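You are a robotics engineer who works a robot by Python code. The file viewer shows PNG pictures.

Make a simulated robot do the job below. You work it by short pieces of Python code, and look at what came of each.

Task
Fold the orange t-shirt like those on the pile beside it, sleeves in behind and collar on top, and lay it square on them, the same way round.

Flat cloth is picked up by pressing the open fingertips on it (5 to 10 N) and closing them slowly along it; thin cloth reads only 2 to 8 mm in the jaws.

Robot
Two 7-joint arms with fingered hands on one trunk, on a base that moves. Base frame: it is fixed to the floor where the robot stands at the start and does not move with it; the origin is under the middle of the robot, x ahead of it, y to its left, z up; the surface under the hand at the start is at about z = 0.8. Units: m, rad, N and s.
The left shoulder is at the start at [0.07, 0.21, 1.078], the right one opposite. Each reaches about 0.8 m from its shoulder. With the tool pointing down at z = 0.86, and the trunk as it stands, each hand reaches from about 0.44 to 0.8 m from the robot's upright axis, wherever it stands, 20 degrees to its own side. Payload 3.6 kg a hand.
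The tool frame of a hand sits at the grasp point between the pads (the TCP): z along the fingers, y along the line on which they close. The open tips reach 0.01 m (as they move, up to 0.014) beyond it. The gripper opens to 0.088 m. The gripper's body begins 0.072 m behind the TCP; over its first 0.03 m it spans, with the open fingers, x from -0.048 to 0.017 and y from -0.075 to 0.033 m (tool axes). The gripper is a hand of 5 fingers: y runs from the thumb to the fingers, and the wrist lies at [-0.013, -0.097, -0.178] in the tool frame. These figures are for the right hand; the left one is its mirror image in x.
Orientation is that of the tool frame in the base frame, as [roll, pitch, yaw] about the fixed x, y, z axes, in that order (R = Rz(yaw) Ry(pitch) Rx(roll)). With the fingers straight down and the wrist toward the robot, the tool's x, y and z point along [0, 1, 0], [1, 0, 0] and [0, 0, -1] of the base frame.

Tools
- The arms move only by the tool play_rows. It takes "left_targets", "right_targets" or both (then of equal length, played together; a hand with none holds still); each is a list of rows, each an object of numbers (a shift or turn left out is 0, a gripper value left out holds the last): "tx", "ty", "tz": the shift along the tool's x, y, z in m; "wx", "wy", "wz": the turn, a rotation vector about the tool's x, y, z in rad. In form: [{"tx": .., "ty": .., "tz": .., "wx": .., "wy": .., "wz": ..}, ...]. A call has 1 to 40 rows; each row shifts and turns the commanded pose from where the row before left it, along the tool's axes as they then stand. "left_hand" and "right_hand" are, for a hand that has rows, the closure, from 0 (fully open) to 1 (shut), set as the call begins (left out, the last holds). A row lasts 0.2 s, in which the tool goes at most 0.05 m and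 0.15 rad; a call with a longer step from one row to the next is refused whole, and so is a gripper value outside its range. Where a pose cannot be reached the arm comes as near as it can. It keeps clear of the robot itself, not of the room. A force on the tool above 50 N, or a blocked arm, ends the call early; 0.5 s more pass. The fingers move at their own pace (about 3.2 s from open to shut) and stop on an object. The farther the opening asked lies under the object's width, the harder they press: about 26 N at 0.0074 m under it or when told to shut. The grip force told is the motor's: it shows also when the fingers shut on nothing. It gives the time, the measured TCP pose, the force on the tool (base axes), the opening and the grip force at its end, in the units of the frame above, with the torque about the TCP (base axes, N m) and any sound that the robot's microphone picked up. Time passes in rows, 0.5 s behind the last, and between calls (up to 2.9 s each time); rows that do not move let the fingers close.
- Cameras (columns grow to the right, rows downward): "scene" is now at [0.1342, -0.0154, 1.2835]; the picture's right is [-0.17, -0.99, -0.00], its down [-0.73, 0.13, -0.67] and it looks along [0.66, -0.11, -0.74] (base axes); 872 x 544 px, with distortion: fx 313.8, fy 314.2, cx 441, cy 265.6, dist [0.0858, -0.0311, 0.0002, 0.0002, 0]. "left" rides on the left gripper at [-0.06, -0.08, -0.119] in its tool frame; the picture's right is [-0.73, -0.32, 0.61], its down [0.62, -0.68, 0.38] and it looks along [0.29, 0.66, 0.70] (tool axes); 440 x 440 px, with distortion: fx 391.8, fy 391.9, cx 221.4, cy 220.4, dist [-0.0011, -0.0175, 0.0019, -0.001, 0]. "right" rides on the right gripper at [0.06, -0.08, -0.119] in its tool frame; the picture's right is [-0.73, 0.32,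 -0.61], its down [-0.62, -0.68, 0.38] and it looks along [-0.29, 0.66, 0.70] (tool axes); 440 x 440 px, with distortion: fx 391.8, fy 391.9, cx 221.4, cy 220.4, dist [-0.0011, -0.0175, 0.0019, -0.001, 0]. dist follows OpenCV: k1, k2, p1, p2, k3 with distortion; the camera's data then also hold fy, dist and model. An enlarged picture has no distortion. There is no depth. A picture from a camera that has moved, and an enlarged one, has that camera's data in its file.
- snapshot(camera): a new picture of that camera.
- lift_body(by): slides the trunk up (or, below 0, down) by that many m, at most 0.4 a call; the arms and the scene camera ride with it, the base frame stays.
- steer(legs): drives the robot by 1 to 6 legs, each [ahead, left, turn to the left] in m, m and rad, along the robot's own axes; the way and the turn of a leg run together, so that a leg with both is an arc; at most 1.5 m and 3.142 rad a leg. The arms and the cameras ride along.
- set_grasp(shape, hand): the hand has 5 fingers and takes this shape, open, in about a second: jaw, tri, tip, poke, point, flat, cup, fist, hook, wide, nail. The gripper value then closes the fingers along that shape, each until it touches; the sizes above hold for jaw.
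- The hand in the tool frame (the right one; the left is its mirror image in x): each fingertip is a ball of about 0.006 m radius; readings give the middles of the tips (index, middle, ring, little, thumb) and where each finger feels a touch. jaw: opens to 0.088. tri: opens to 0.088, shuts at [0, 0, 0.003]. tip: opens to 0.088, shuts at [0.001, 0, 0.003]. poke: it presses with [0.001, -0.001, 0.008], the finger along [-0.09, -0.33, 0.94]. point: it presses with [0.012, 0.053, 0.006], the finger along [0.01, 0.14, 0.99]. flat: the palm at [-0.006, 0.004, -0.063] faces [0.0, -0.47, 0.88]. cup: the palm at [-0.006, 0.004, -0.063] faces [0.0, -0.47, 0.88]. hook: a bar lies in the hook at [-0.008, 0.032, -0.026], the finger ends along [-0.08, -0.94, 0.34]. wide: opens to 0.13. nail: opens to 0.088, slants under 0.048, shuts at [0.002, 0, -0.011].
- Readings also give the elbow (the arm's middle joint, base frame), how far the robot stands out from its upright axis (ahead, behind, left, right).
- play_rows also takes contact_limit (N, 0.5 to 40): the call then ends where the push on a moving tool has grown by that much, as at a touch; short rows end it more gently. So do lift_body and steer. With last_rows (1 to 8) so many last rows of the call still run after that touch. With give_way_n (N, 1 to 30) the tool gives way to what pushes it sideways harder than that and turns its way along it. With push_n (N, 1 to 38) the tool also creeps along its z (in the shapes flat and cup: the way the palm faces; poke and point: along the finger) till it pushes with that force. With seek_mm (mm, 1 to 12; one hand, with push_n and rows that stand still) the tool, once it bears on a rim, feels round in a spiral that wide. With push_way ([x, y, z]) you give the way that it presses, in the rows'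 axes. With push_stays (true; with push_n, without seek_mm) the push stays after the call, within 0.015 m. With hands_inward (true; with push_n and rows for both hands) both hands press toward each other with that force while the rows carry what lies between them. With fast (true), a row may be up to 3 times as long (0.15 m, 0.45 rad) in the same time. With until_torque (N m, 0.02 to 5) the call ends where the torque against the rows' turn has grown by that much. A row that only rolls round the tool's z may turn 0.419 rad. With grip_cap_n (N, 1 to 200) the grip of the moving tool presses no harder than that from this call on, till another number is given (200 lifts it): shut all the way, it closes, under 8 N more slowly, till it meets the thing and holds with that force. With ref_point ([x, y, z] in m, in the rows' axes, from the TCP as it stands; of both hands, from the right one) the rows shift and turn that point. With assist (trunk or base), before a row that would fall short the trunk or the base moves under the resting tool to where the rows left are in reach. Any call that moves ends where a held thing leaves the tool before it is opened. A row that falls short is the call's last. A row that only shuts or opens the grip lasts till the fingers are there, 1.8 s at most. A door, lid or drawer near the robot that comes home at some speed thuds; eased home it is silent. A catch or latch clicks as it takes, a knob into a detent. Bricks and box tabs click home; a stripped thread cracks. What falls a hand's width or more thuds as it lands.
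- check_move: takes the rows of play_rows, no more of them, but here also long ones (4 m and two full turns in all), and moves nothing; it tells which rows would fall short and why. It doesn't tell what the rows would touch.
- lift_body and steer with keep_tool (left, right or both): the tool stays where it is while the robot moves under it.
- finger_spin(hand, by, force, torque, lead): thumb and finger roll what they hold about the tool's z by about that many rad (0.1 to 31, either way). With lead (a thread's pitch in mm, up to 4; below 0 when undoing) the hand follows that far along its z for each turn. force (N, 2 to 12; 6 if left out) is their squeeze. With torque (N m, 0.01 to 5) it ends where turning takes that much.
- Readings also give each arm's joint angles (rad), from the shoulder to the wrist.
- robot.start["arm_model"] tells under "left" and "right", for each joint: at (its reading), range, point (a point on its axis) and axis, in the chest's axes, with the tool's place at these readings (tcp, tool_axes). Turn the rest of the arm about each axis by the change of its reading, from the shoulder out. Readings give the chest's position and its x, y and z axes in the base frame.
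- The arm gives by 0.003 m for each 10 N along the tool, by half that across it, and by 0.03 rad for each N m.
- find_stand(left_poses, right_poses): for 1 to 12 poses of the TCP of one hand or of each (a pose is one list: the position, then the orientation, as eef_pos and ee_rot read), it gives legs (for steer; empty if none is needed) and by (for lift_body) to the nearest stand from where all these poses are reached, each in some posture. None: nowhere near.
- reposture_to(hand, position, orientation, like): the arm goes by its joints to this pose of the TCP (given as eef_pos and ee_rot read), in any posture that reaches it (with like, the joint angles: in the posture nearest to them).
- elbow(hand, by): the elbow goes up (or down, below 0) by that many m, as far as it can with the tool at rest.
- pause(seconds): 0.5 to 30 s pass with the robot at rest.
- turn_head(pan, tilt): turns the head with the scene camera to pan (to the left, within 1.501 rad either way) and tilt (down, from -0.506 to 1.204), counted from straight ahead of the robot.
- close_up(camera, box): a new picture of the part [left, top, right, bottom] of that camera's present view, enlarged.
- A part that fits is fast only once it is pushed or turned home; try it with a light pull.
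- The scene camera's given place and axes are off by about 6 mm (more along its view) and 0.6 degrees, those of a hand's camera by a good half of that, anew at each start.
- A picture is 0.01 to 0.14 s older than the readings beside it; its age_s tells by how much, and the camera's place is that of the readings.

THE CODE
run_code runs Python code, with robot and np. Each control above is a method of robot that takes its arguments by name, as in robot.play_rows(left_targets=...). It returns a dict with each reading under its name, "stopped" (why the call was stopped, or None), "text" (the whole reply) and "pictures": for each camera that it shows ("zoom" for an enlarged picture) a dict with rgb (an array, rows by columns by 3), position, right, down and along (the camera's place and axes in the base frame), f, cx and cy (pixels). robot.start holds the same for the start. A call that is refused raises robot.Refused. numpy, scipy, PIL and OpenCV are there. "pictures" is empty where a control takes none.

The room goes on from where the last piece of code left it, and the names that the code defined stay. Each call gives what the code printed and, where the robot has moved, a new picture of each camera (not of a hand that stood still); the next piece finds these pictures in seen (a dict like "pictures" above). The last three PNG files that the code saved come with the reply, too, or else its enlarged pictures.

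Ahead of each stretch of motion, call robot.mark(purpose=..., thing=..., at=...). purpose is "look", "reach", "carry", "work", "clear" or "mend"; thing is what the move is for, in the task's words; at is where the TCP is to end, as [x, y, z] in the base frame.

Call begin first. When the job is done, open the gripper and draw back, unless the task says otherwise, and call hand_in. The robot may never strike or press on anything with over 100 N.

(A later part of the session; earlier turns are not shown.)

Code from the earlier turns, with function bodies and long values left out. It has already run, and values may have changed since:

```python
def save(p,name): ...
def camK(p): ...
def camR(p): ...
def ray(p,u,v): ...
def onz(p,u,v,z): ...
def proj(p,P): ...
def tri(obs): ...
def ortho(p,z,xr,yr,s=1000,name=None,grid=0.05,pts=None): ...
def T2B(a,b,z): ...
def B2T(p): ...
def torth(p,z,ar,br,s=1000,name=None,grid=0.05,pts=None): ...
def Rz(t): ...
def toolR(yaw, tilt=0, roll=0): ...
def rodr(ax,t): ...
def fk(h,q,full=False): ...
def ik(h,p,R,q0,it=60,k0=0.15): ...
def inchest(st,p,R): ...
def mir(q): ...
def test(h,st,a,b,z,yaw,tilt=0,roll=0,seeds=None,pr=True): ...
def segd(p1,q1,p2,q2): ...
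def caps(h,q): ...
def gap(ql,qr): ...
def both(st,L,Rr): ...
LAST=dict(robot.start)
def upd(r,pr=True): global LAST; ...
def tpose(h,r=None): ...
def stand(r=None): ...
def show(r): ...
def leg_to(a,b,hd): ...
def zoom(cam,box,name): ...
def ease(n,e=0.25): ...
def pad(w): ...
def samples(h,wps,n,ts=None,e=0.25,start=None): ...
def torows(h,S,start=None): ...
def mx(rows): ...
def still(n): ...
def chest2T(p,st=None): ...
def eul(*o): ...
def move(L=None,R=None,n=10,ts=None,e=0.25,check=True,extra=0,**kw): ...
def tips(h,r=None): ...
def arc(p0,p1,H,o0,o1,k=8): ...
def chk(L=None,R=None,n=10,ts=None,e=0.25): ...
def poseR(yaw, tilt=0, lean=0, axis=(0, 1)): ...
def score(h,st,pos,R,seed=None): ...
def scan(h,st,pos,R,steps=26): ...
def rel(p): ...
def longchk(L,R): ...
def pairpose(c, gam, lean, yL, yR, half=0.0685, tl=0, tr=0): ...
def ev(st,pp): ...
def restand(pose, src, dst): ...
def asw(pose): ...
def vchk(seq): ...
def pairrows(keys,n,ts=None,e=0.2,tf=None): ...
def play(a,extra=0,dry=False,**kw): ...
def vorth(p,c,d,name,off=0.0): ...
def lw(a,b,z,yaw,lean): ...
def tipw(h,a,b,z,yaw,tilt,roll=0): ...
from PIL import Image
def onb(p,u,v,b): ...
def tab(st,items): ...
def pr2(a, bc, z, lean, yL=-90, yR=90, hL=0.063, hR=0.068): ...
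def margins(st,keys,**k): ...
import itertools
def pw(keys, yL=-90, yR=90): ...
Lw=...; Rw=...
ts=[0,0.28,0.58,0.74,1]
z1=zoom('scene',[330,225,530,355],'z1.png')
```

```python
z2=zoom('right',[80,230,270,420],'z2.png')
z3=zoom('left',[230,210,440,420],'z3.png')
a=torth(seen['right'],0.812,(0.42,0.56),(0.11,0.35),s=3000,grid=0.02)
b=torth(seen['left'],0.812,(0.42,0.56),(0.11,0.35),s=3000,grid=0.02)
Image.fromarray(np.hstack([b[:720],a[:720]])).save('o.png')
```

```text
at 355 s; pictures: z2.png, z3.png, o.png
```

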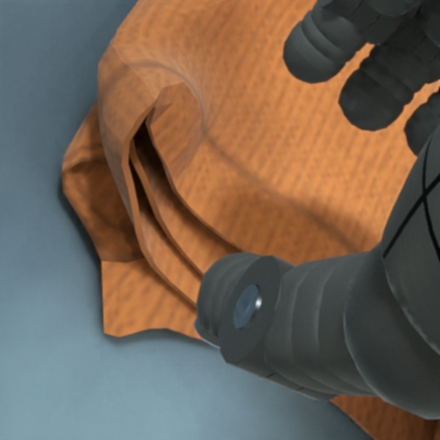

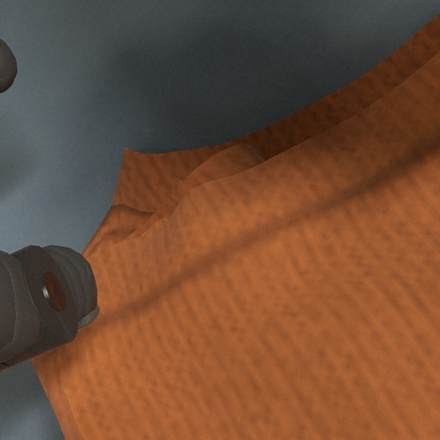

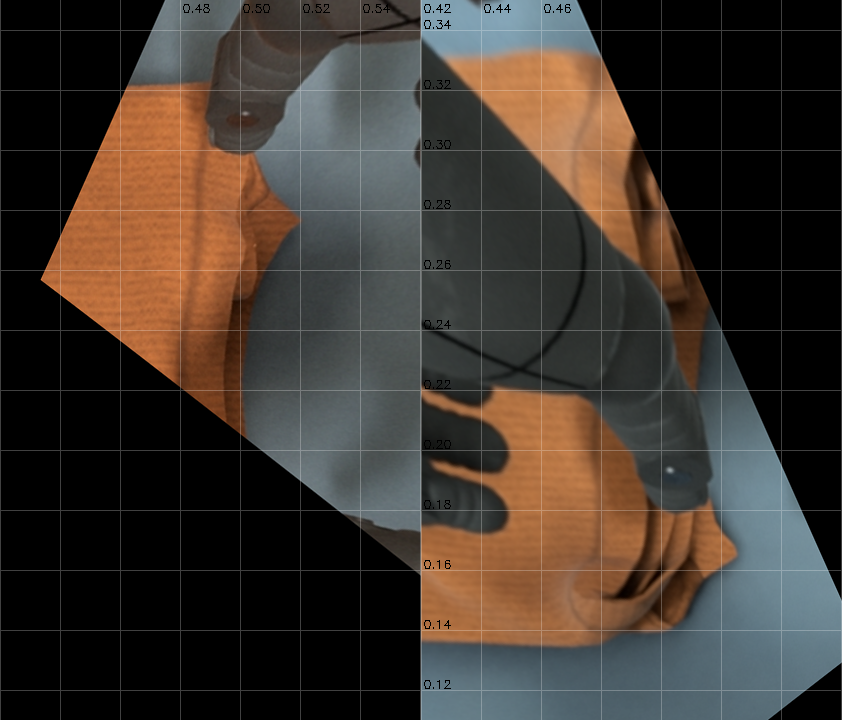

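```python
robot.mark(purpose="reach", thing="open end of the folded orange t-shirt", at=[float(x) for x in T2B(0.483,0.164,0.815)])
Lw=[asw((np.array([0.488,0.283,0.845]),poseR(-90,0,3))),asw((np.array([0.487,0.283,0.823]),poseR(-90,0,6)))]
Rw=[asw((np.array([0.485,0.164,0.845]),poseR(90,0,3))),asw((np.array([0.483,0.164,0.823]),poseR(90,0,6)))]
r=move(L=Lw,R=Rw,n=7,left_hand=0.44,right_hand=0.44)
r=upd(robot.play_rows(left_targets=still(8),right_targets=still(8),push_n=9))
print([np.round(t,4) for t in tips('left')]);print([np.round(t,4) for t in tips('right')])
print(LAST['text'])
z2=zoom('right',[80,200,300,420],'z2.png')
z3=zoom('left',[140,180,380,420],'z3.png')
```

```text
t 356.7 stopped None stand [ 0.446 -0.228  0.187  1.238]
  l [0.487, 0.283, 0.822, -90.025, -5.706, 0.173] F [0.2, 0.0, 0.8] w 0.0488 g 0.1 q [1.21, 0.23, -1.76, 1.16, 1.74, -0.76, -0.8]
  r [0.483, 0.164, 0.823, 89.792, 5.993, 0.173] F [0.0, -0.1, 0.4] w 0.048 g 0.0 q [0.81, 0.72, -1.42, 1.8, 1.41, -0.72, -0.72]
t 358.9 stopped None stand [ 0.446 -0.228  0.187  1.238]
  l [0.487, 0.282, 0.814, -89.899, -5.706, 0.288] F [0.2, -0.6, 10.0] w 0.053 g 4.1 q [1.18, 0.22, -1.75, 1.13, 1.74, -0.75, -0.82]
  r [0.481, 0.164, 0.814, 89.81, 6.107, 0.0] F [-0.7, -0.4, 8.9] w 0.0497 g 0.0 q [0.8, 0.7, -1.42, 1.77, 1.41, -0.71, -0.74]
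[array([0.5165, 0.278 , 0.8071]), array([0.5176, 0.2913, 0.807 ]), array([0.5176, 0.3053, 0.81  ]), array([0.5207, 0.3166, 0.8204]), array([0.4542, 0.2821, 0.8142])]
[array([0.4512, 0.1587, 0.8144]), array([0.4512, 0.1735, 0.814 ]), array([0.4505, 0.1865, 0.8169]), array([0.4509, 0.1991, 0.8274]), array([0.5127, 0.1631, 0.8074])]
t: 358.9
left_eef_pos: [0.6031, -0.3537, 0.8136]
left_ee_rot: [-3.042, -0.005, -0.271]
left_force: [0.2, -0.6, 10.0]
left_mean force: [0.22, -0.13, 5.13]
left_moment: [0.16, -0.05, 0.03]
left_gripper_width: 0.053
left_grasp_force: 4.1
left_shape: jaw
left_fingertips: [[-0.0045, 0.0303, 0.0035], [0.0088, 0.0314, 0.0035], [0.0229, 0.0312, 0.0006], [0.0342, 0.0332, -0.01], [-0.0002, -0.0324, 0.0026]]
left_joint angles: [1.185, 0.218, -1.752, 1.133, 1.742, -0.75, -0.82]
left_elbow: [0.528, -0.034, 1.118]
right_eef_pos: [0.4902, -0.3166, 0.814]
right_ee_rot: [3.035, 0.0, 2.866]
right_force: [-0.7, -0.4, 8.9]
right_mean force: [-0.5, -0.3, 4.45]
right_moment: [-0.15, -0.09, -0.09]
right_gripper_width: 0.0497
right_grasp_force: 0.0
right_shape: jaw
right_fingertips: [[0.0051, 0.03, 0.0028], [-0.0097, 0.03, 0.0032], [-0.0227, 0.031, 0.0004], [-0.0353, 0.0318, -0.0101], [0.0005, -0.0319, 0.0032]]
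right_joint angles: [0.799, 0.705, -1.422, 1.772, 1.41, -0.707, -0.737]
right_elbow: [0.264, -0.62, 1.065]
left joints allow a turn about the tool's z of: [0.698, -0.175]
right joints allow a turn about the tool's z of: [1.571, -1.396]
trunk travel left (down, up): [-0.774, 0.166]
robot x, y, heading: [0.1226, -0.177, -0.269]
stands out: [0.58, 0.27, 0.32, 0.46]
chest position: [0.1241, -0.181, 1.2377]
chest axes: [[0.9638, -0.2666, -0.0012], [0.2666, 0.9638, 0.0007], [0.0009, -0.001, 1.0]]
head pan, tilt: [0.0, 0.977]
at 359 s; pictures: scene, right, left, z2.png, z3.png
```

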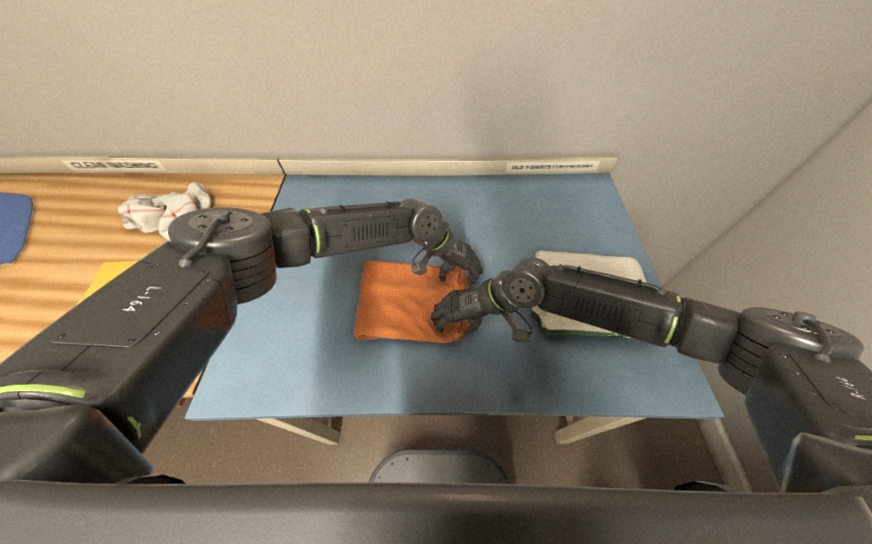

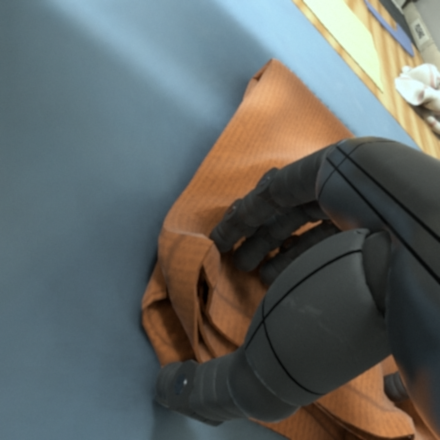

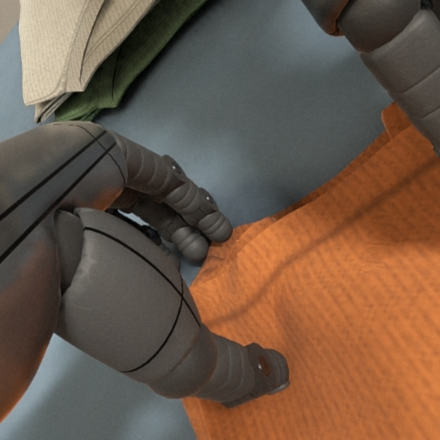

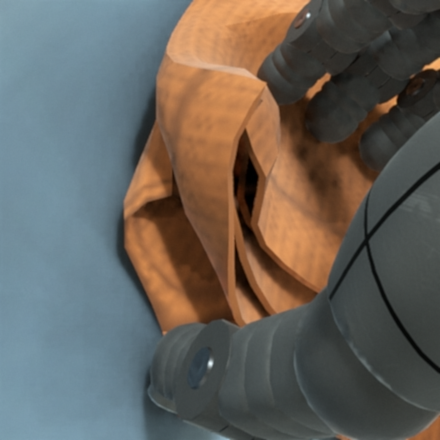

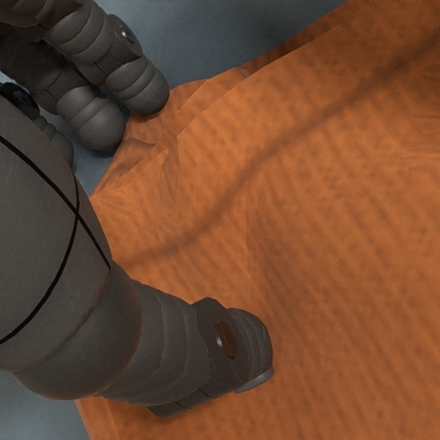

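```python
pL=tpose('left');pR=tpose('right')
def lean_w(p,sg,d): q=p.copy();q[4]+=sg*d;return tuple(q)
Lw=[lean_w(pL,-1,3),lean_w(pL,-1,9)];Rw=[lean_w(pR,1,3),lean_w(pR,1,9)]
r=move(L=Lw,R=Rw,n=8,ts=[0,0.55,1],e=0,extra=4,push_n=9,left_hand=1.0,right_hand=1.0)
z2=zoom('right',[80,200,300,420],'z2.png')
z3=zoom('left',[140,180,380,420],'z3.png')
z1=zoom('scene',[330,225,530,355],'z1.png')
```

```text
t 361.9 stopped None stand [ 0.446 -0.228  0.187  1.238]
  l [0.487, 0.282, 0.814, -90.069, -14.587, 0.118] F [-2.6, -0.5, 9.6] w 0.0049 g 26.6 q [1.24, 0.13, -1.82, 1.08, 1.67, -0.84, -0.7]
  r [0.481, 0.164, 0.816, 89.898, 15.217, -0.119] F [2.3, 0.2, 10.6] w 0.0 g 25.9 q [0.7, 0.74, -1.34, 1.73, 1.66, -0.63, -1.04]
at 362 s; pictures: scene, right, left, z2.png, z3.png, z1.png
```

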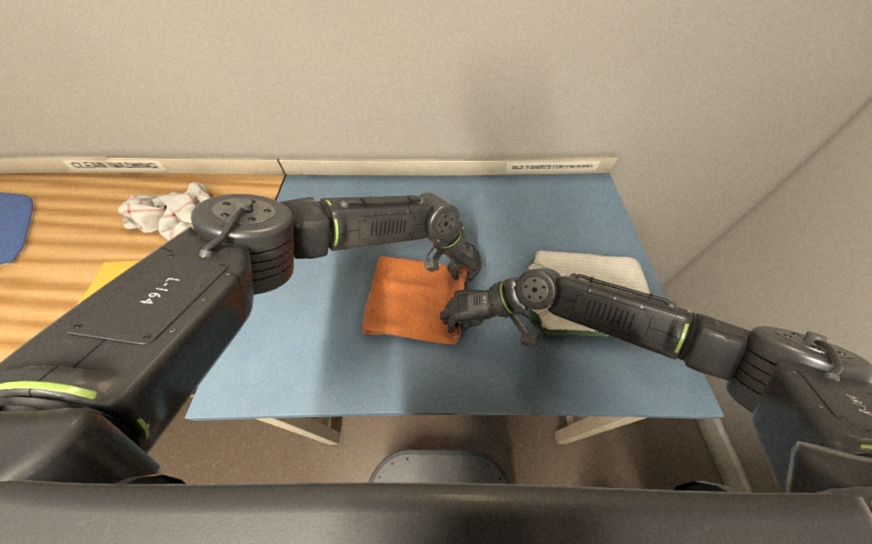

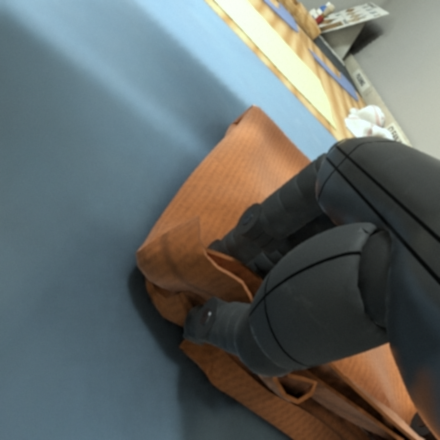

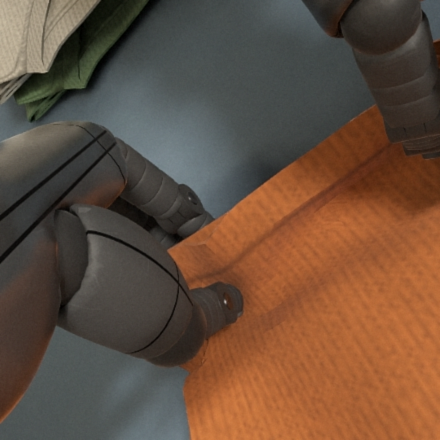

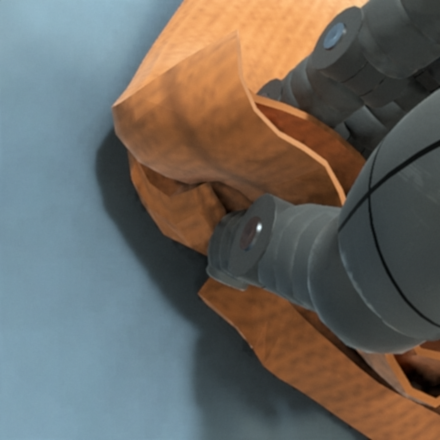

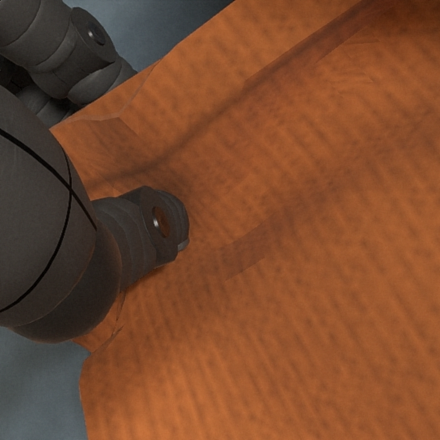

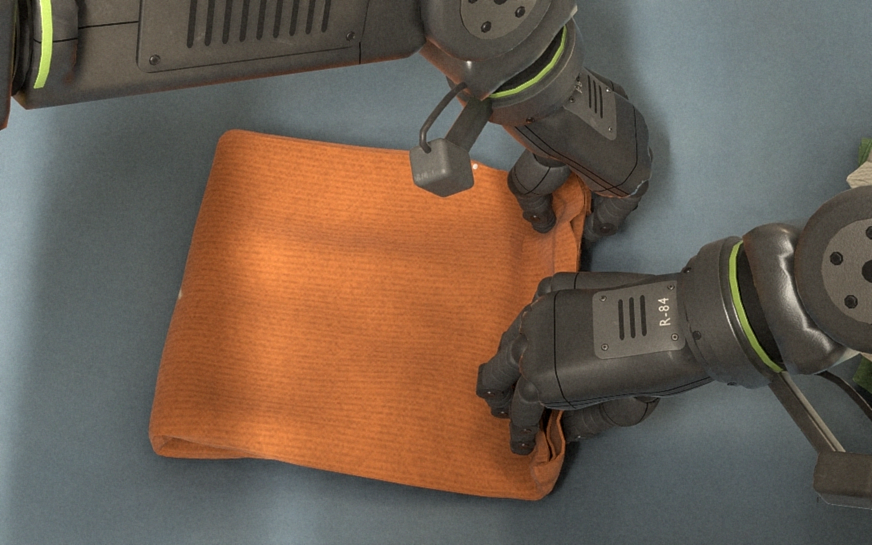

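```python
robot.mark(purpose="carry", thing="folded orange t-shirt", at=[float(x) for x in T2B(0.48,0.164,0.875)])
Lw=[asw((np.array([0.487,0.283,0.875]),poseR(-90,0,14)))];Rw=[asw((np.array([0.481,0.164,0.875]),poseR(90,0,14)))]
r=move(L=Lw,R=Rw,n=7)
z2=zoom('right',[80,200,320,440],'z2.png')
z3=zoom('left',[100,140,400,440],'z3.png')
z1=zoom('scene',[330,225,530,355],'z1.png')
```

```text
t 364.2 stopped None stand [ 0.446 -0.228  0.187  1.238]
  l [0.486, 0.283, 0.871, -90.128, -14.186, -0.118] F [-0.7, 0.1, -0.2] w 0.0036 g 25.2 q [1.34, 0.2, -1.78, 1.24, 1.66, -0.92, -0.59]
  r [0.482, 0.165, 0.871, 89.709, 14.129, 0.177] F [0.4, -0.2, 0.3] w 0.0 g 26.3 q [0.79, 0.8, -1.32, 1.89, 1.58, -0.7, -0.83]
at 365 s; pictures: scene, right, left, z2.png, z3.png, z1.png
```

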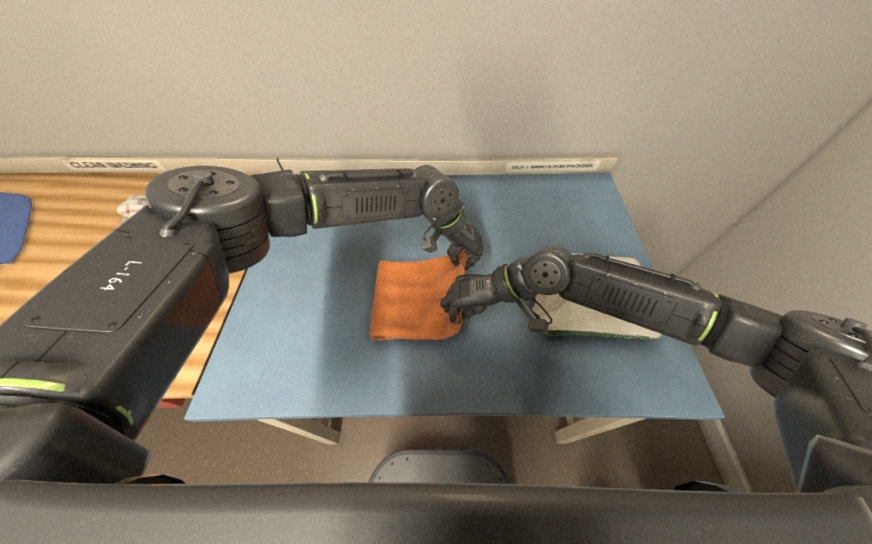

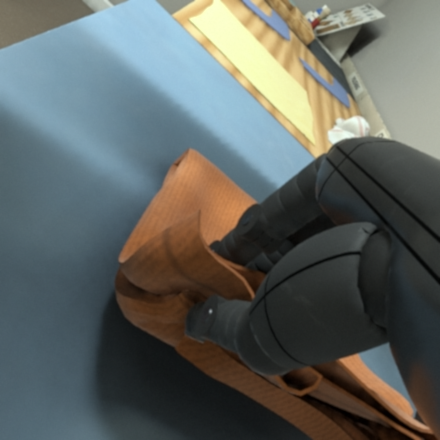

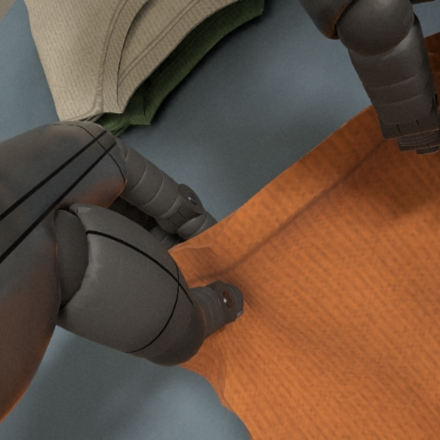

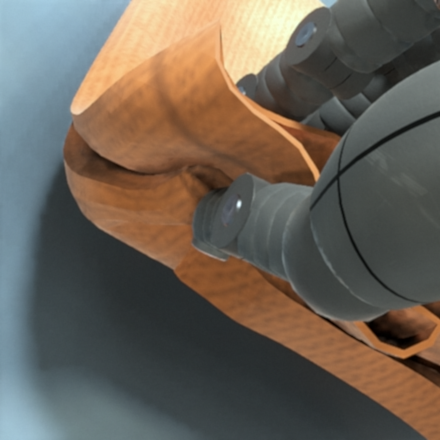

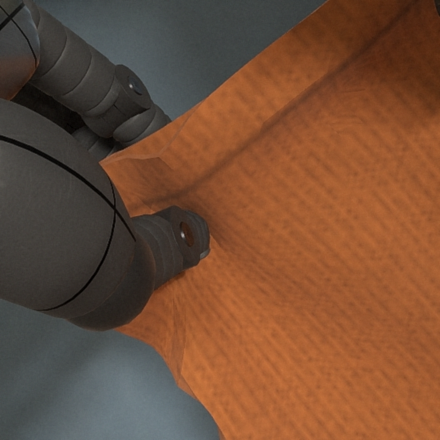

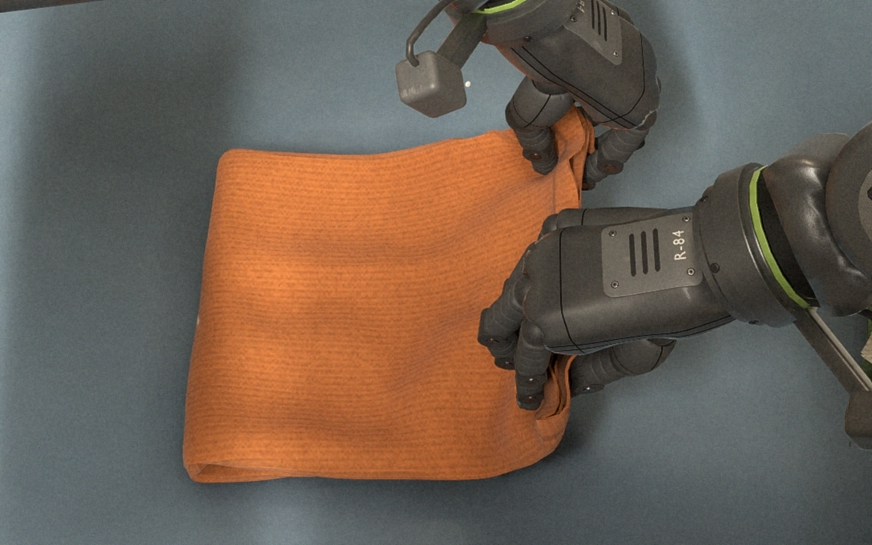

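```python
def pp3(a,b,z,lean,psi=-3.5,half=0.0595):
    g=np.radians(psi);d=np.array([-np.sin(g),np.cos(g)])
    return [(np.r_[np.array([a,b])+s*half*d,z],poseR(y+psi,0,lean,axis=d)) for s,y in((1,-90),(-1,90))]
KB=[(0.885,0.236,1.085,-5),(0.885,0.236,1.05,-8),(0.79,0.242,0.975,-16),(0.68,0.249,0.865,-24),(0.62,0.252,0.86,-8)]
res=[]
for a0,b0,hd,tz in itertools.product((0.47,0.49),(-0.21,-0.24),(-36,-30,-24,-18),(1.238,1.29,1.34)):
    st=(a0,b0,hd,tz)
    m=np.array([[scan(h,st,p[0],p[1],steps=20)[0] for h,p in zip(('left','right'),pp3(*K))] for K in KB]);res.append((round(m.min(),2),st,np.round(m.T,2).tolist()))
for x in sorted(res,reverse=True)[:14]: print(x)
```

```text
(np.float64(0.27), (0.49, -0.21, -30, 1.34), [[0.44, 0.45, 0.81, 0.75, 0.51], [0.27, 0.34, 0.5, 0.46, 0.46]])
(np.float64(0.23), (0.49, -0.21, -36, 1.34), [[0.65, 0.66, 0.98, 0.87, 0.51], [0.23, 0.29, 0.46, 0.33, 0.31]])
(np.float64(0.23), (0.47, -0.21, -30, 1.34), [[0.31, 0.29, 0.74, 0.69, 0.5], [0.23, 0.3, 0.48, 0.48, 0.49]])
(np.float64(0.22), (0.49, -0.21, -24, 1.29), [[0.22, 0.25, 0.69, 0.85, 0.91], [0.24, 0.3, 0.46, 0.51, 0.62]])
(np.float64(0.22), (0.49, -0.21, -30, 1.29), [[0.47, 0.49, 0.86, 0.94, 0.97], [0.22, 0.28, 0.46, 0.49, 0.5]])
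(np.float64(0.21), (0.49, -0.24, -30, 1.34), [[0.24, 0.21, 0.71, 0.56, 0.79], [0.22, 0.28, 0.45, 0.38, 0.35]])
(np.float64(0.19), (0.47, -0.21, -36, 1.34), [[0.56, 0.57, 0.91, 0.82, 0.49], [0.19, 0.24, 0.45, 0.36, 0.34]])
(np.float64(0.18), (0.49, -0.21, -24, 1.238), [[0.23, 0.28, 0.73, 0.71, 0.87], [0.18, 0.24, 0.43, 0.51, 0.62]])
(np.float64(0.18), (0.47, -0.21, -30, 1.29), [[0.36, 0.38, 0.79, 0.92, 0.97], [0.18, 0.25, 0.46, 0.49, 0.54]])
(np.float64(0.17), (0.49, -0.24, -30, 1.29), [[0.33, 0.36, 0.83, 0.82, 0.86], [0.17, 0.23, 0.44, 0.41, 0.43]])
(np.float64(0.16), (0.49, -0.21, -30, 1.238), [[0.47, 0.51, 0.9, 0.76, 0.93], [0.16, 0.22, 0.42, 0.49, 0.53]])
(np.float64(0.16), (0.49, -0.21, -36, 1.29), [[0.66, 0.69, 0.96, 1.06, 0.99], [0.16, 0.24, 0.45, 0.37, 0.38]])
(np.float64(0.15), (0.49, -0.24, -36, 1.34), [[0.55, 0.53, 0.87, 0.71, 0.87], [0.15, 0.21, 0.44, 0.21, 0.16]])
(np.float64(0.13), (0.49, -0.21, -24, 1.34), [[0.16, 0.13, 0.63, 0.6, 0.83], [0.3, 0.34, 0.51, 0.53, 0.6]])
at 365 s; pictures: none, as the robot has not moved
```

```python
ST=(0.49,-0.212,-28,1.31);ST0=(0.49,-0.212,-28,1.238)
seq=[(ST0,pp3(0.484,0.224,0.871,14,-2)),(ST,pp3(0.484,0.224,0.943,14,-2)),(ST,pp3(0.50,0.226,1.05,6,-2)),(ST,pp3(0.58,0.23,1.10,2,-3)),(ST,pp3(0.73,0.233,1.10,0,-3.5))]+[(ST,pp3(*K)) for K in KB]
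vchk(seq)
print(leg_to(0.49,-0.212,-28))
```

```text
['every row is in reach']
[0.026376180631074508, -0.03955479127477641, -0.4919635538695276]
at 365 s; pictures: scene
```

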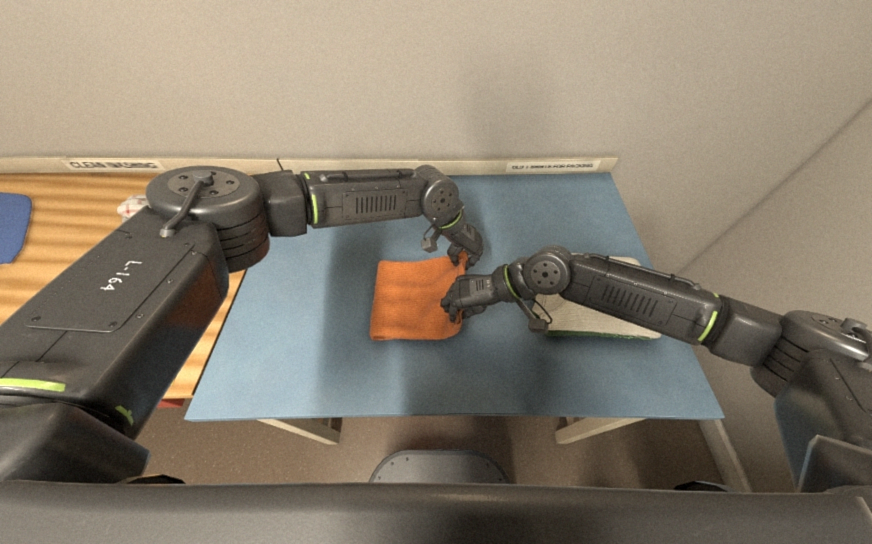

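```python
robot.mark(purpose="carry", thing="folded orange t-shirt", at=[float(x) for x in T2B(0.68,0.19,0.865)])
r=upd(robot.steer(legs=[leg_to(0.49,-0.212,-28)],keep_tool="both"))
r=upd(robot.lift_body(by=0.072))
def pw3(keys):
    P=[pp3(*k) for k in keys];return [asw(p[0]) for p in P],[asw(p[1]) for p in P]
Lw,Rw=pw3([(0.488,0.225,1.02,9,-2),(0.50,0.226,1.075,4,-2.5)])
chk(L=Lw,R=Rw,n=9)
r=move(L=Lw,R=Rw,n=9)
z2=zoom('right',[60,190,310,440],'z2.png')
z3=zoom('left',[100,140,400,440],'z3.png')
```

```text
t 369.6 stopped None stand [  0.493  -0.213 -28.059   1.238]
  l [0.484, 0.284, 0.871, -89.899, -14.129, -0.118] F [-0.9, -0.2, 0.3] w 0.0018 g 25.9 q [1.4, 1.1, -1.92, 1.9, 1.43, -0.74, -0.27]
  r [0.48, 0.165, 0.87, 89.826, 13.498, 0.177] F [1.0, -0.2, 0.4] w 0.0 g 26.0 q [0.9, 0.08, -1.46, 1.46, 1.58, -0.92, -0.96]
t 371.2 stopped None stand [  0.493  -0.213 -28.059   1.31 ]
  l [0.484, 0.284, 0.942, -89.899, -14.129, -0.118] F [-1.0, -0.1, -0.2] w 0.0018 g 25.8 q [1.4, 1.1, -1.92, 1.9, 1.43, -0.74, -0.27]
  r [0.48, 0.165, 0.942, 89.825, 13.613, 0.177] F [1.1, -0.4, -0.3] w 0.0 g 25.8 q [0.9, 0.08, -1.46, 1.46, 1.58, -0.92, -0.96]
[(np.float64(0.019), np.float64(0.029)), (np.float64(0.019), np.float64(0.029))] ['every row is in reach']
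t 374.6 stopped None stand [  0.493  -0.213 -28.059   1.31 ]
  l [0.504, 0.285, 1.076, -92.178, -4.102, -0.23] F [-1.1, 0.7, -0.1] w 0.0017 g 25.7 q [1.57, 1.24, -1.74, 2.05, 1.71, -0.88, -0.4]
  r [0.5, 0.166, 1.076, 87.727, 4.102, 0.287] F [0.4, 1.0, 0.7] w 0.0 g 25.8 q [1.2, 0.1, -1.39, 1.71, 1.56, -1.12, -0.52]
at 375 s; pictures: scene, right, left, z2.png, z3.png
```

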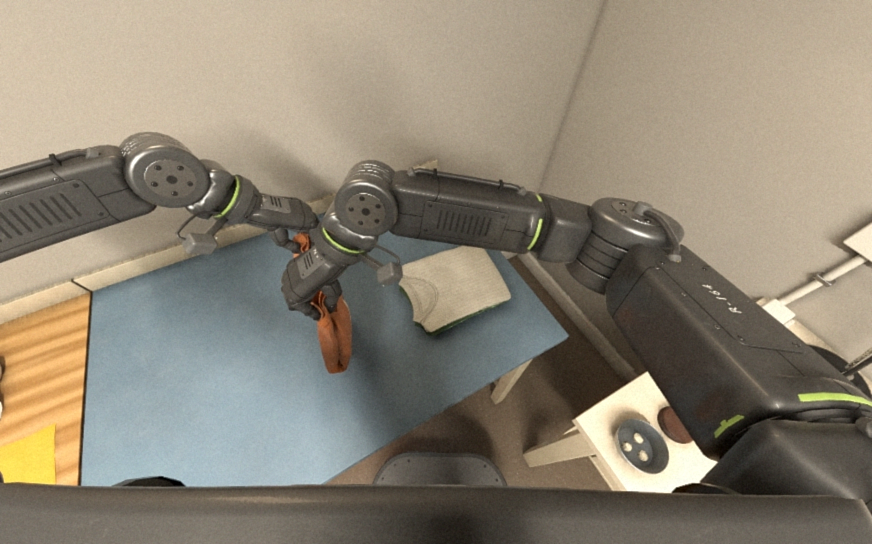

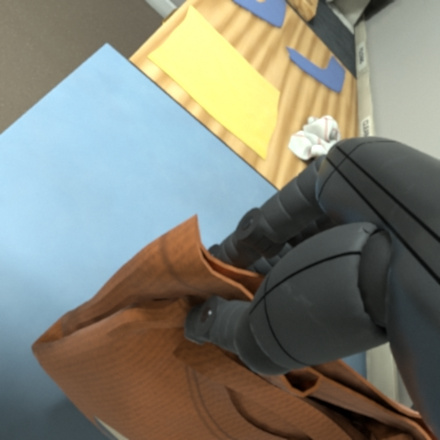

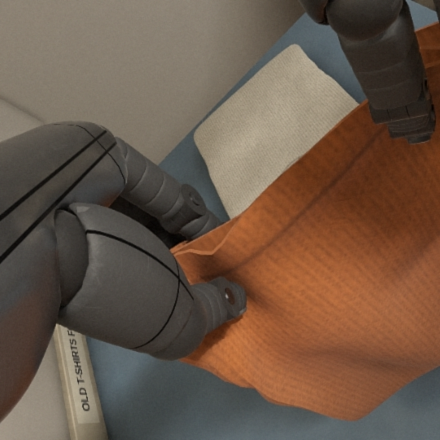

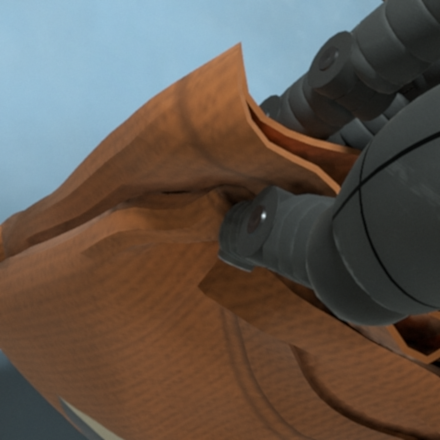

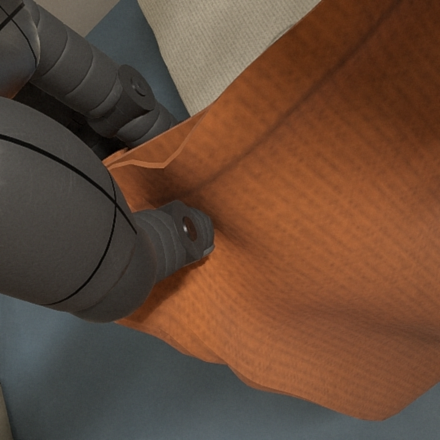

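```python
z1=zoom('scene',[385,235,535,345],'z1.png')
torth(z1,0.83,(0.58,0.94),(0.1,0.4),s=2400,name='o.png',grid=0.02);
z4=zoom('scene',[270,270,400,390],'z4.png')
pr=seen['right'];pl=seen['left'];ps=seen['scene']
X,e=tri([(pr,33,347),(ps,339,373)]);print('near crease corner',np.round(B2T(X),3),e)
X,e=tri([(pl,300,44),(ps,504,292)]);print(np.round(B2T(X),3),e)
print(np.round(B2T(onz(pl,300,44,0.828)),3),np.round(B2T(onz(pl,195,130,0.828)),3))
```

```text
near crease corner [0.458 0.159 0.826] [0.009828994236994949, 0.009828994236995013]
[0.846 0.146 0.859] [0.004699940772629254, 0.004699940772629189]
[0.877 0.136 0.828] [0.908 0.324 0.828]
at 375 s; pictures: z1.png, o.png, z4.png
```

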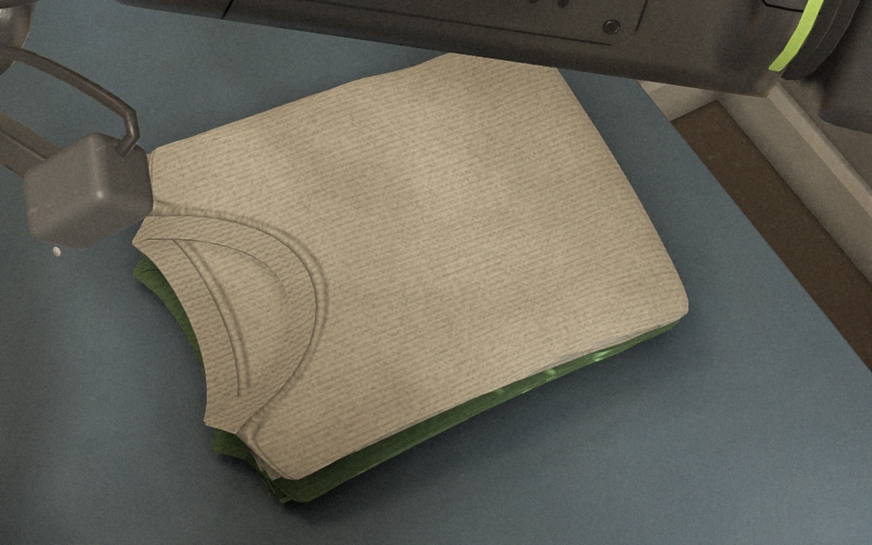

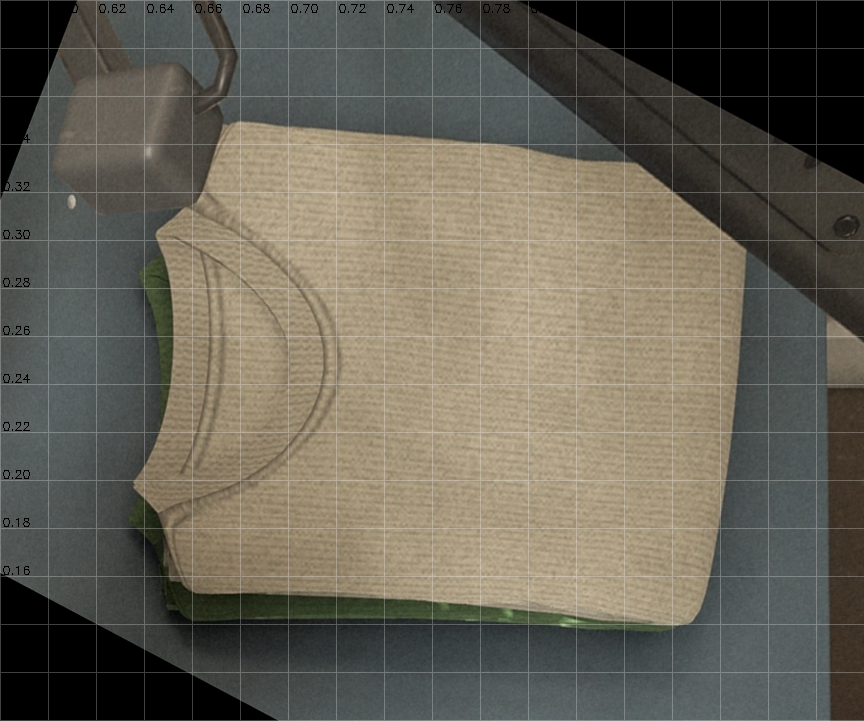

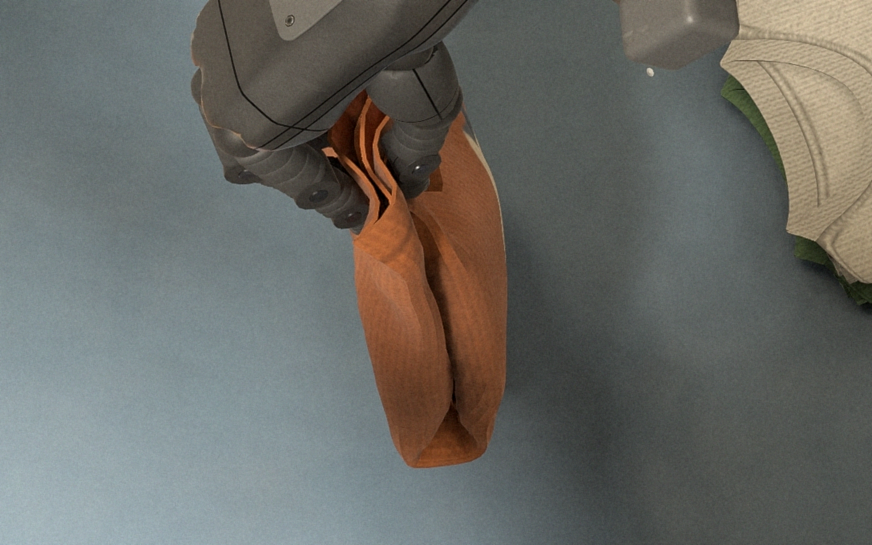

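```python
cb=onb(z4,447,466,0.135);print('crease bottom',np.round(cb,3))
keys=[(0.58,0.228,1.088,3,-3),(0.74,0.232,1.088,0,-3.5),(0.86,0.234,1.075,-3,-3.5),(0.884,0.234,1.05,-5,-3.5)]
Lw,Rw=pw3(keys)
chk(L=Lw,R=Rw,n=18,e=0.35)
if cb[2]>0.845:
    r=move(L=Lw,R=Rw,n=18,e=0.35)
```

```text
crease bottom [0.461 0.135 0.909]
[(np.float64(0.033), np.float64(0.014)), (np.float64(0.033), np.float64(0.014))] ['every row is in reach']
t 380.2 stopped None stand [  0.493  -0.213 -28.059   1.308]
  l [0.887, 0.292, 1.051, -93.62, 5.191, 0.288] F [-1.5, -0.1, -0.3] w 0.0016 g 26.2 q [1.42, 0.03, -1.59, 0.85, 1.77, -0.76, -0.46]
  r [0.88, 0.173, 1.051, 86.184, -5.191, -0.173] F [0.7, 0.8, 0.6] w 0.0 g 25.9 q [1.56, 0.71, -1.78, 1.4, 2.16, -1.25, -1.46]
at 380 s; pictures: scene, right, left
```

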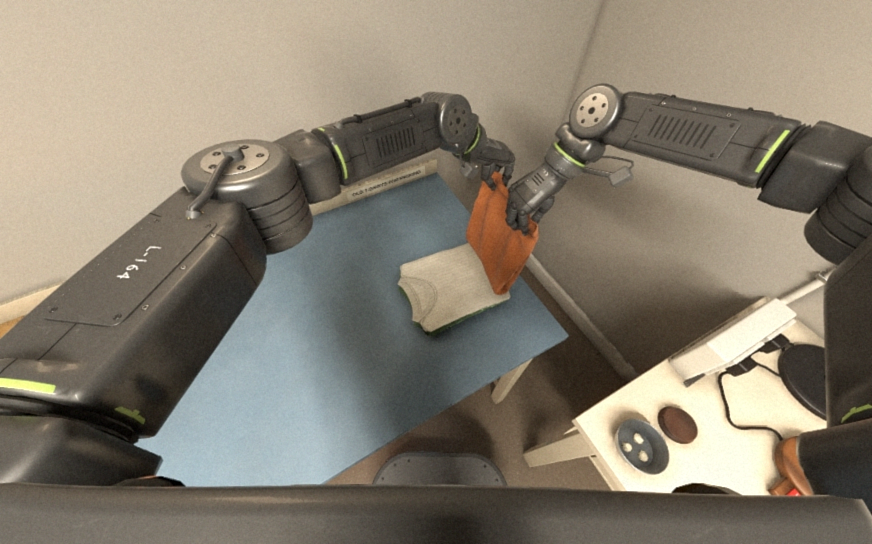

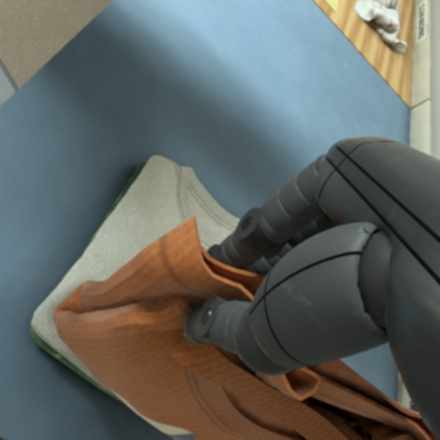

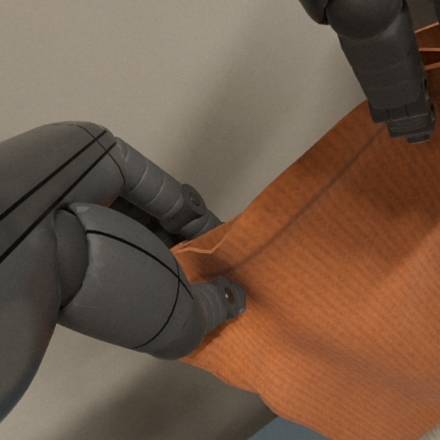

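```python
z4=zoom('scene',[440,215,560,315],'z4.png')
z2=zoom('right',[10,250,170,410],'z2.png')
pr=seen['right'];pl=seen['left'];ps=seen['scene']
```

```text
at 381 s; pictures: z4.png, z2.png
```

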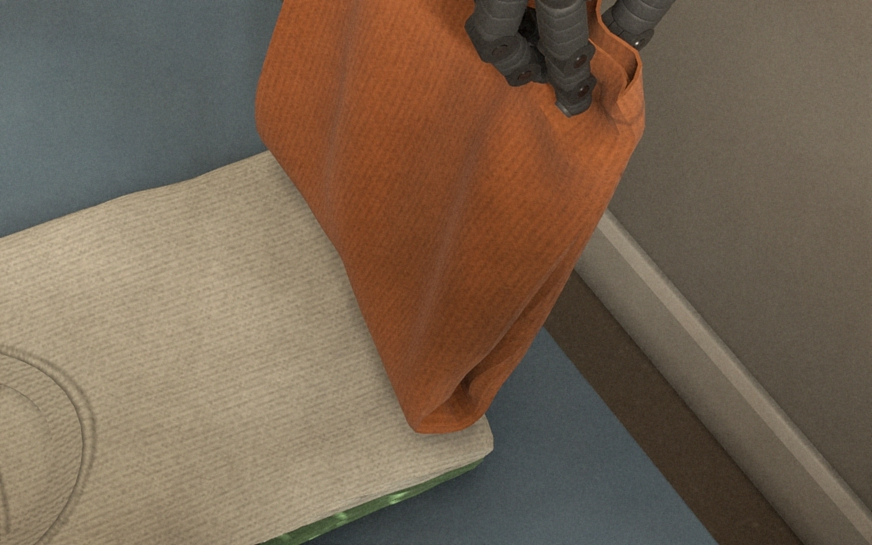

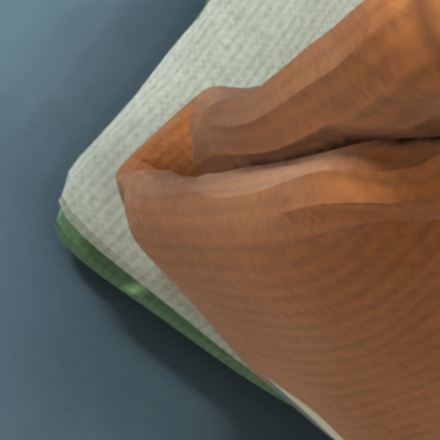

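```python
for nm,a,b in [('loop left',(200,92),(414,428)),('loop right',(118,175),(472,425)),('white corner',(66,180),(491,448))]:
    X,e=tri([(z2,*a),(z4,*b)]);print(nm,np.round(B2T(X),3),np.round(e,4))
for z in (0.85,0.86,0.87): print(z,np.round(B2T(onz(z4,258,130,z)),3),np.round(B2T(onz(z4,414,428,z)),3))
```

```text
loop left [0.836 0.16  0.846] [0.0005 0.0005]
loop right [0.865 0.155 0.833] [0.0006 0.0006]
white corner [0.871 0.144 0.822] [0.0001 0.0001]
0.85 [0.859 0.331 0.85 ] [0.834 0.158 0.85 ]
0.86 [0.854 0.324 0.86 ] [0.83  0.154 0.86 ]
0.87 [0.849 0.318 0.87 ] [0.826 0.15  0.87 ]
at 381 s; pictures: none, as the robot has not moved
```

```python
keys=[(0.908,0.227,1.056,-13,-3.5),(0.896,0.228,1.028,-17,-3.5),(0.857,0.231,0.988,-20,-3.5),(0.80,0.236,0.938,-22,-3.5)]
Lw,Rw=pw3(keys);ts=[0,0.3,0.5,0.74,1]
chk(L=Lw,R=Rw,n=16,ts=ts,e=0.15)
r=move(L=Lw,R=Rw,n=16,ts=ts,e=0.15)
z4=zoom('scene',[400,215,560,345],'z4.png')
```

```text
[(np.float64(0.021), np.float64(0.034)), (np.float64(0.021), np.float64(0.034))] ['every row is in reach']
t 385.4 stopped None stand [  0.493  -0.213 -28.059   1.311]
  l [0.804, 0.295, 0.938, -93.72, 21.806, -0.123] F [-1.9, 0.4, 0.0] w 0.0 g 26.4 q [0.99, 0.35, -1.38, 1.13, 1.86, -0.45, -0.92]
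  r [0.796, 0.177, 0.938, 86.6, -21.978, -0.309] F [0.7, 1.2, -0.2] w 0.0 g 27.0 q [1.46, 0.46, -1.96, 1.51, 1.74, -0.97, -1.04]
at 385 s; pictures: scene, right, left, z4.png
```

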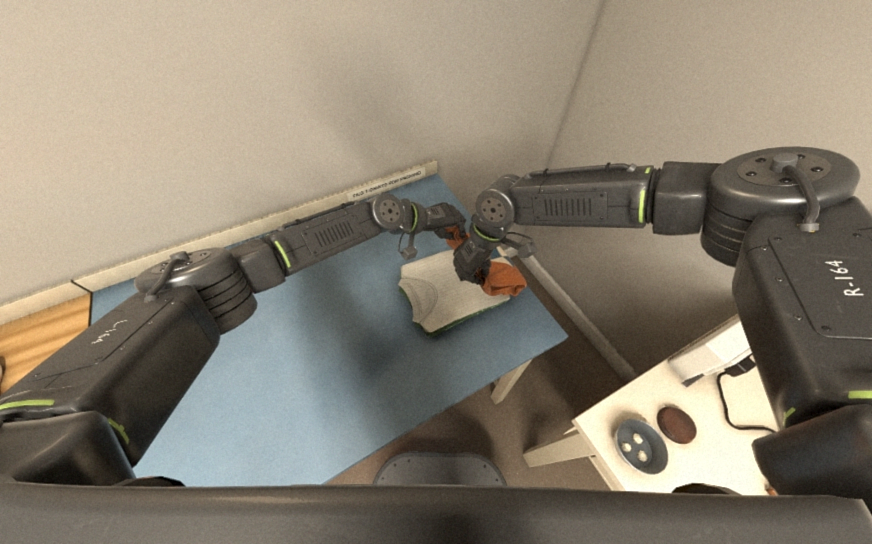

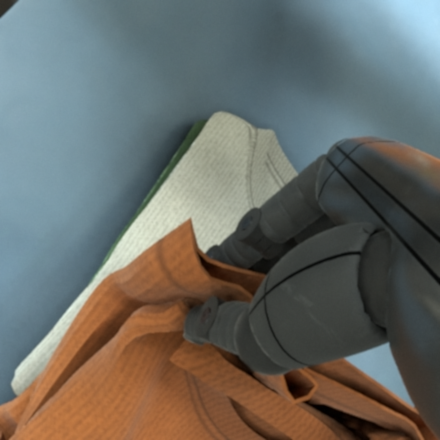

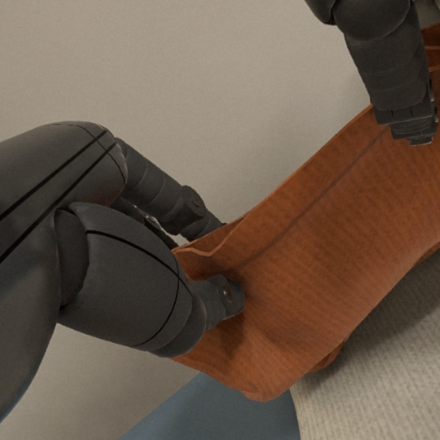

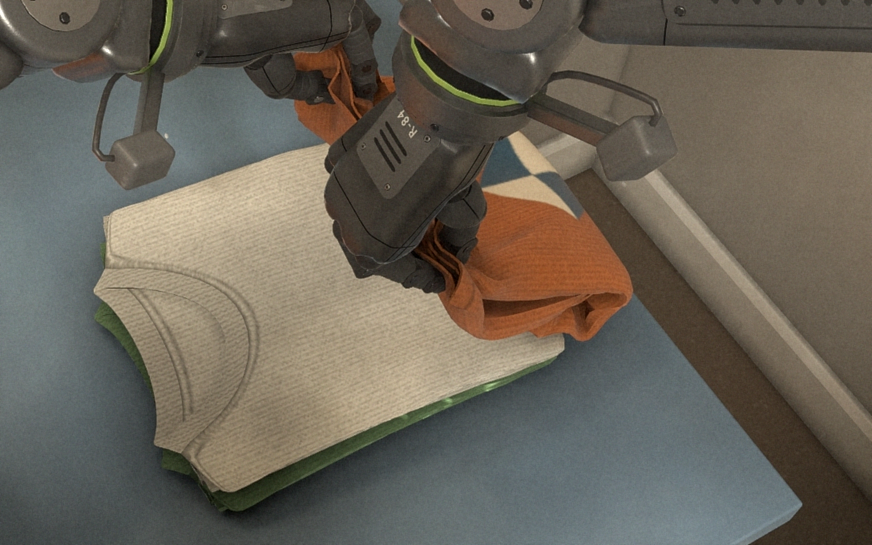

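```python
keys=[(0.755,0.239,0.912,-23,-3.5),(0.715,0.242,0.878,-24,-3.5)]
Lw,Rw=pw3(keys)
chk(L=Lw,R=Rw,n=10)
r=move(L=Lw,R=Rw,n=10)
z4=zoom('scene',[385,225,545,345],'z4.png')
torth(z4,0.84,(0.58,0.96),(0.1,0.4),s=2300,name='o.png',grid=0.02);
```

```text
[(np.float64(0.013), np.float64(0.006)), (np.float64(0.013), np.float64(0.005))] ['every row is in reach']
t 387.8 stopped None stand [  0.493  -0.213 -28.059   1.311]
  l [0.718, 0.301, 0.878, -93.231, 24.098, -0.188] F [-2.0, 0.0, 0.0] w 0.0 g 26.1 q [0.74, 0.5, -1.18, 1.18, 2.02, -0.49, -1.3]
  r [0.711, 0.183, 0.878, 86.308, -23.984, 0.125] F [0.8, 1.6, 0.7] w 0.0 g 25.8 q [1.35, 0.21, -2.03, 1.4, 1.61, -0.88, -0.83]
at 388 s; pictures: scene, right, left, z4.png, o.png
```

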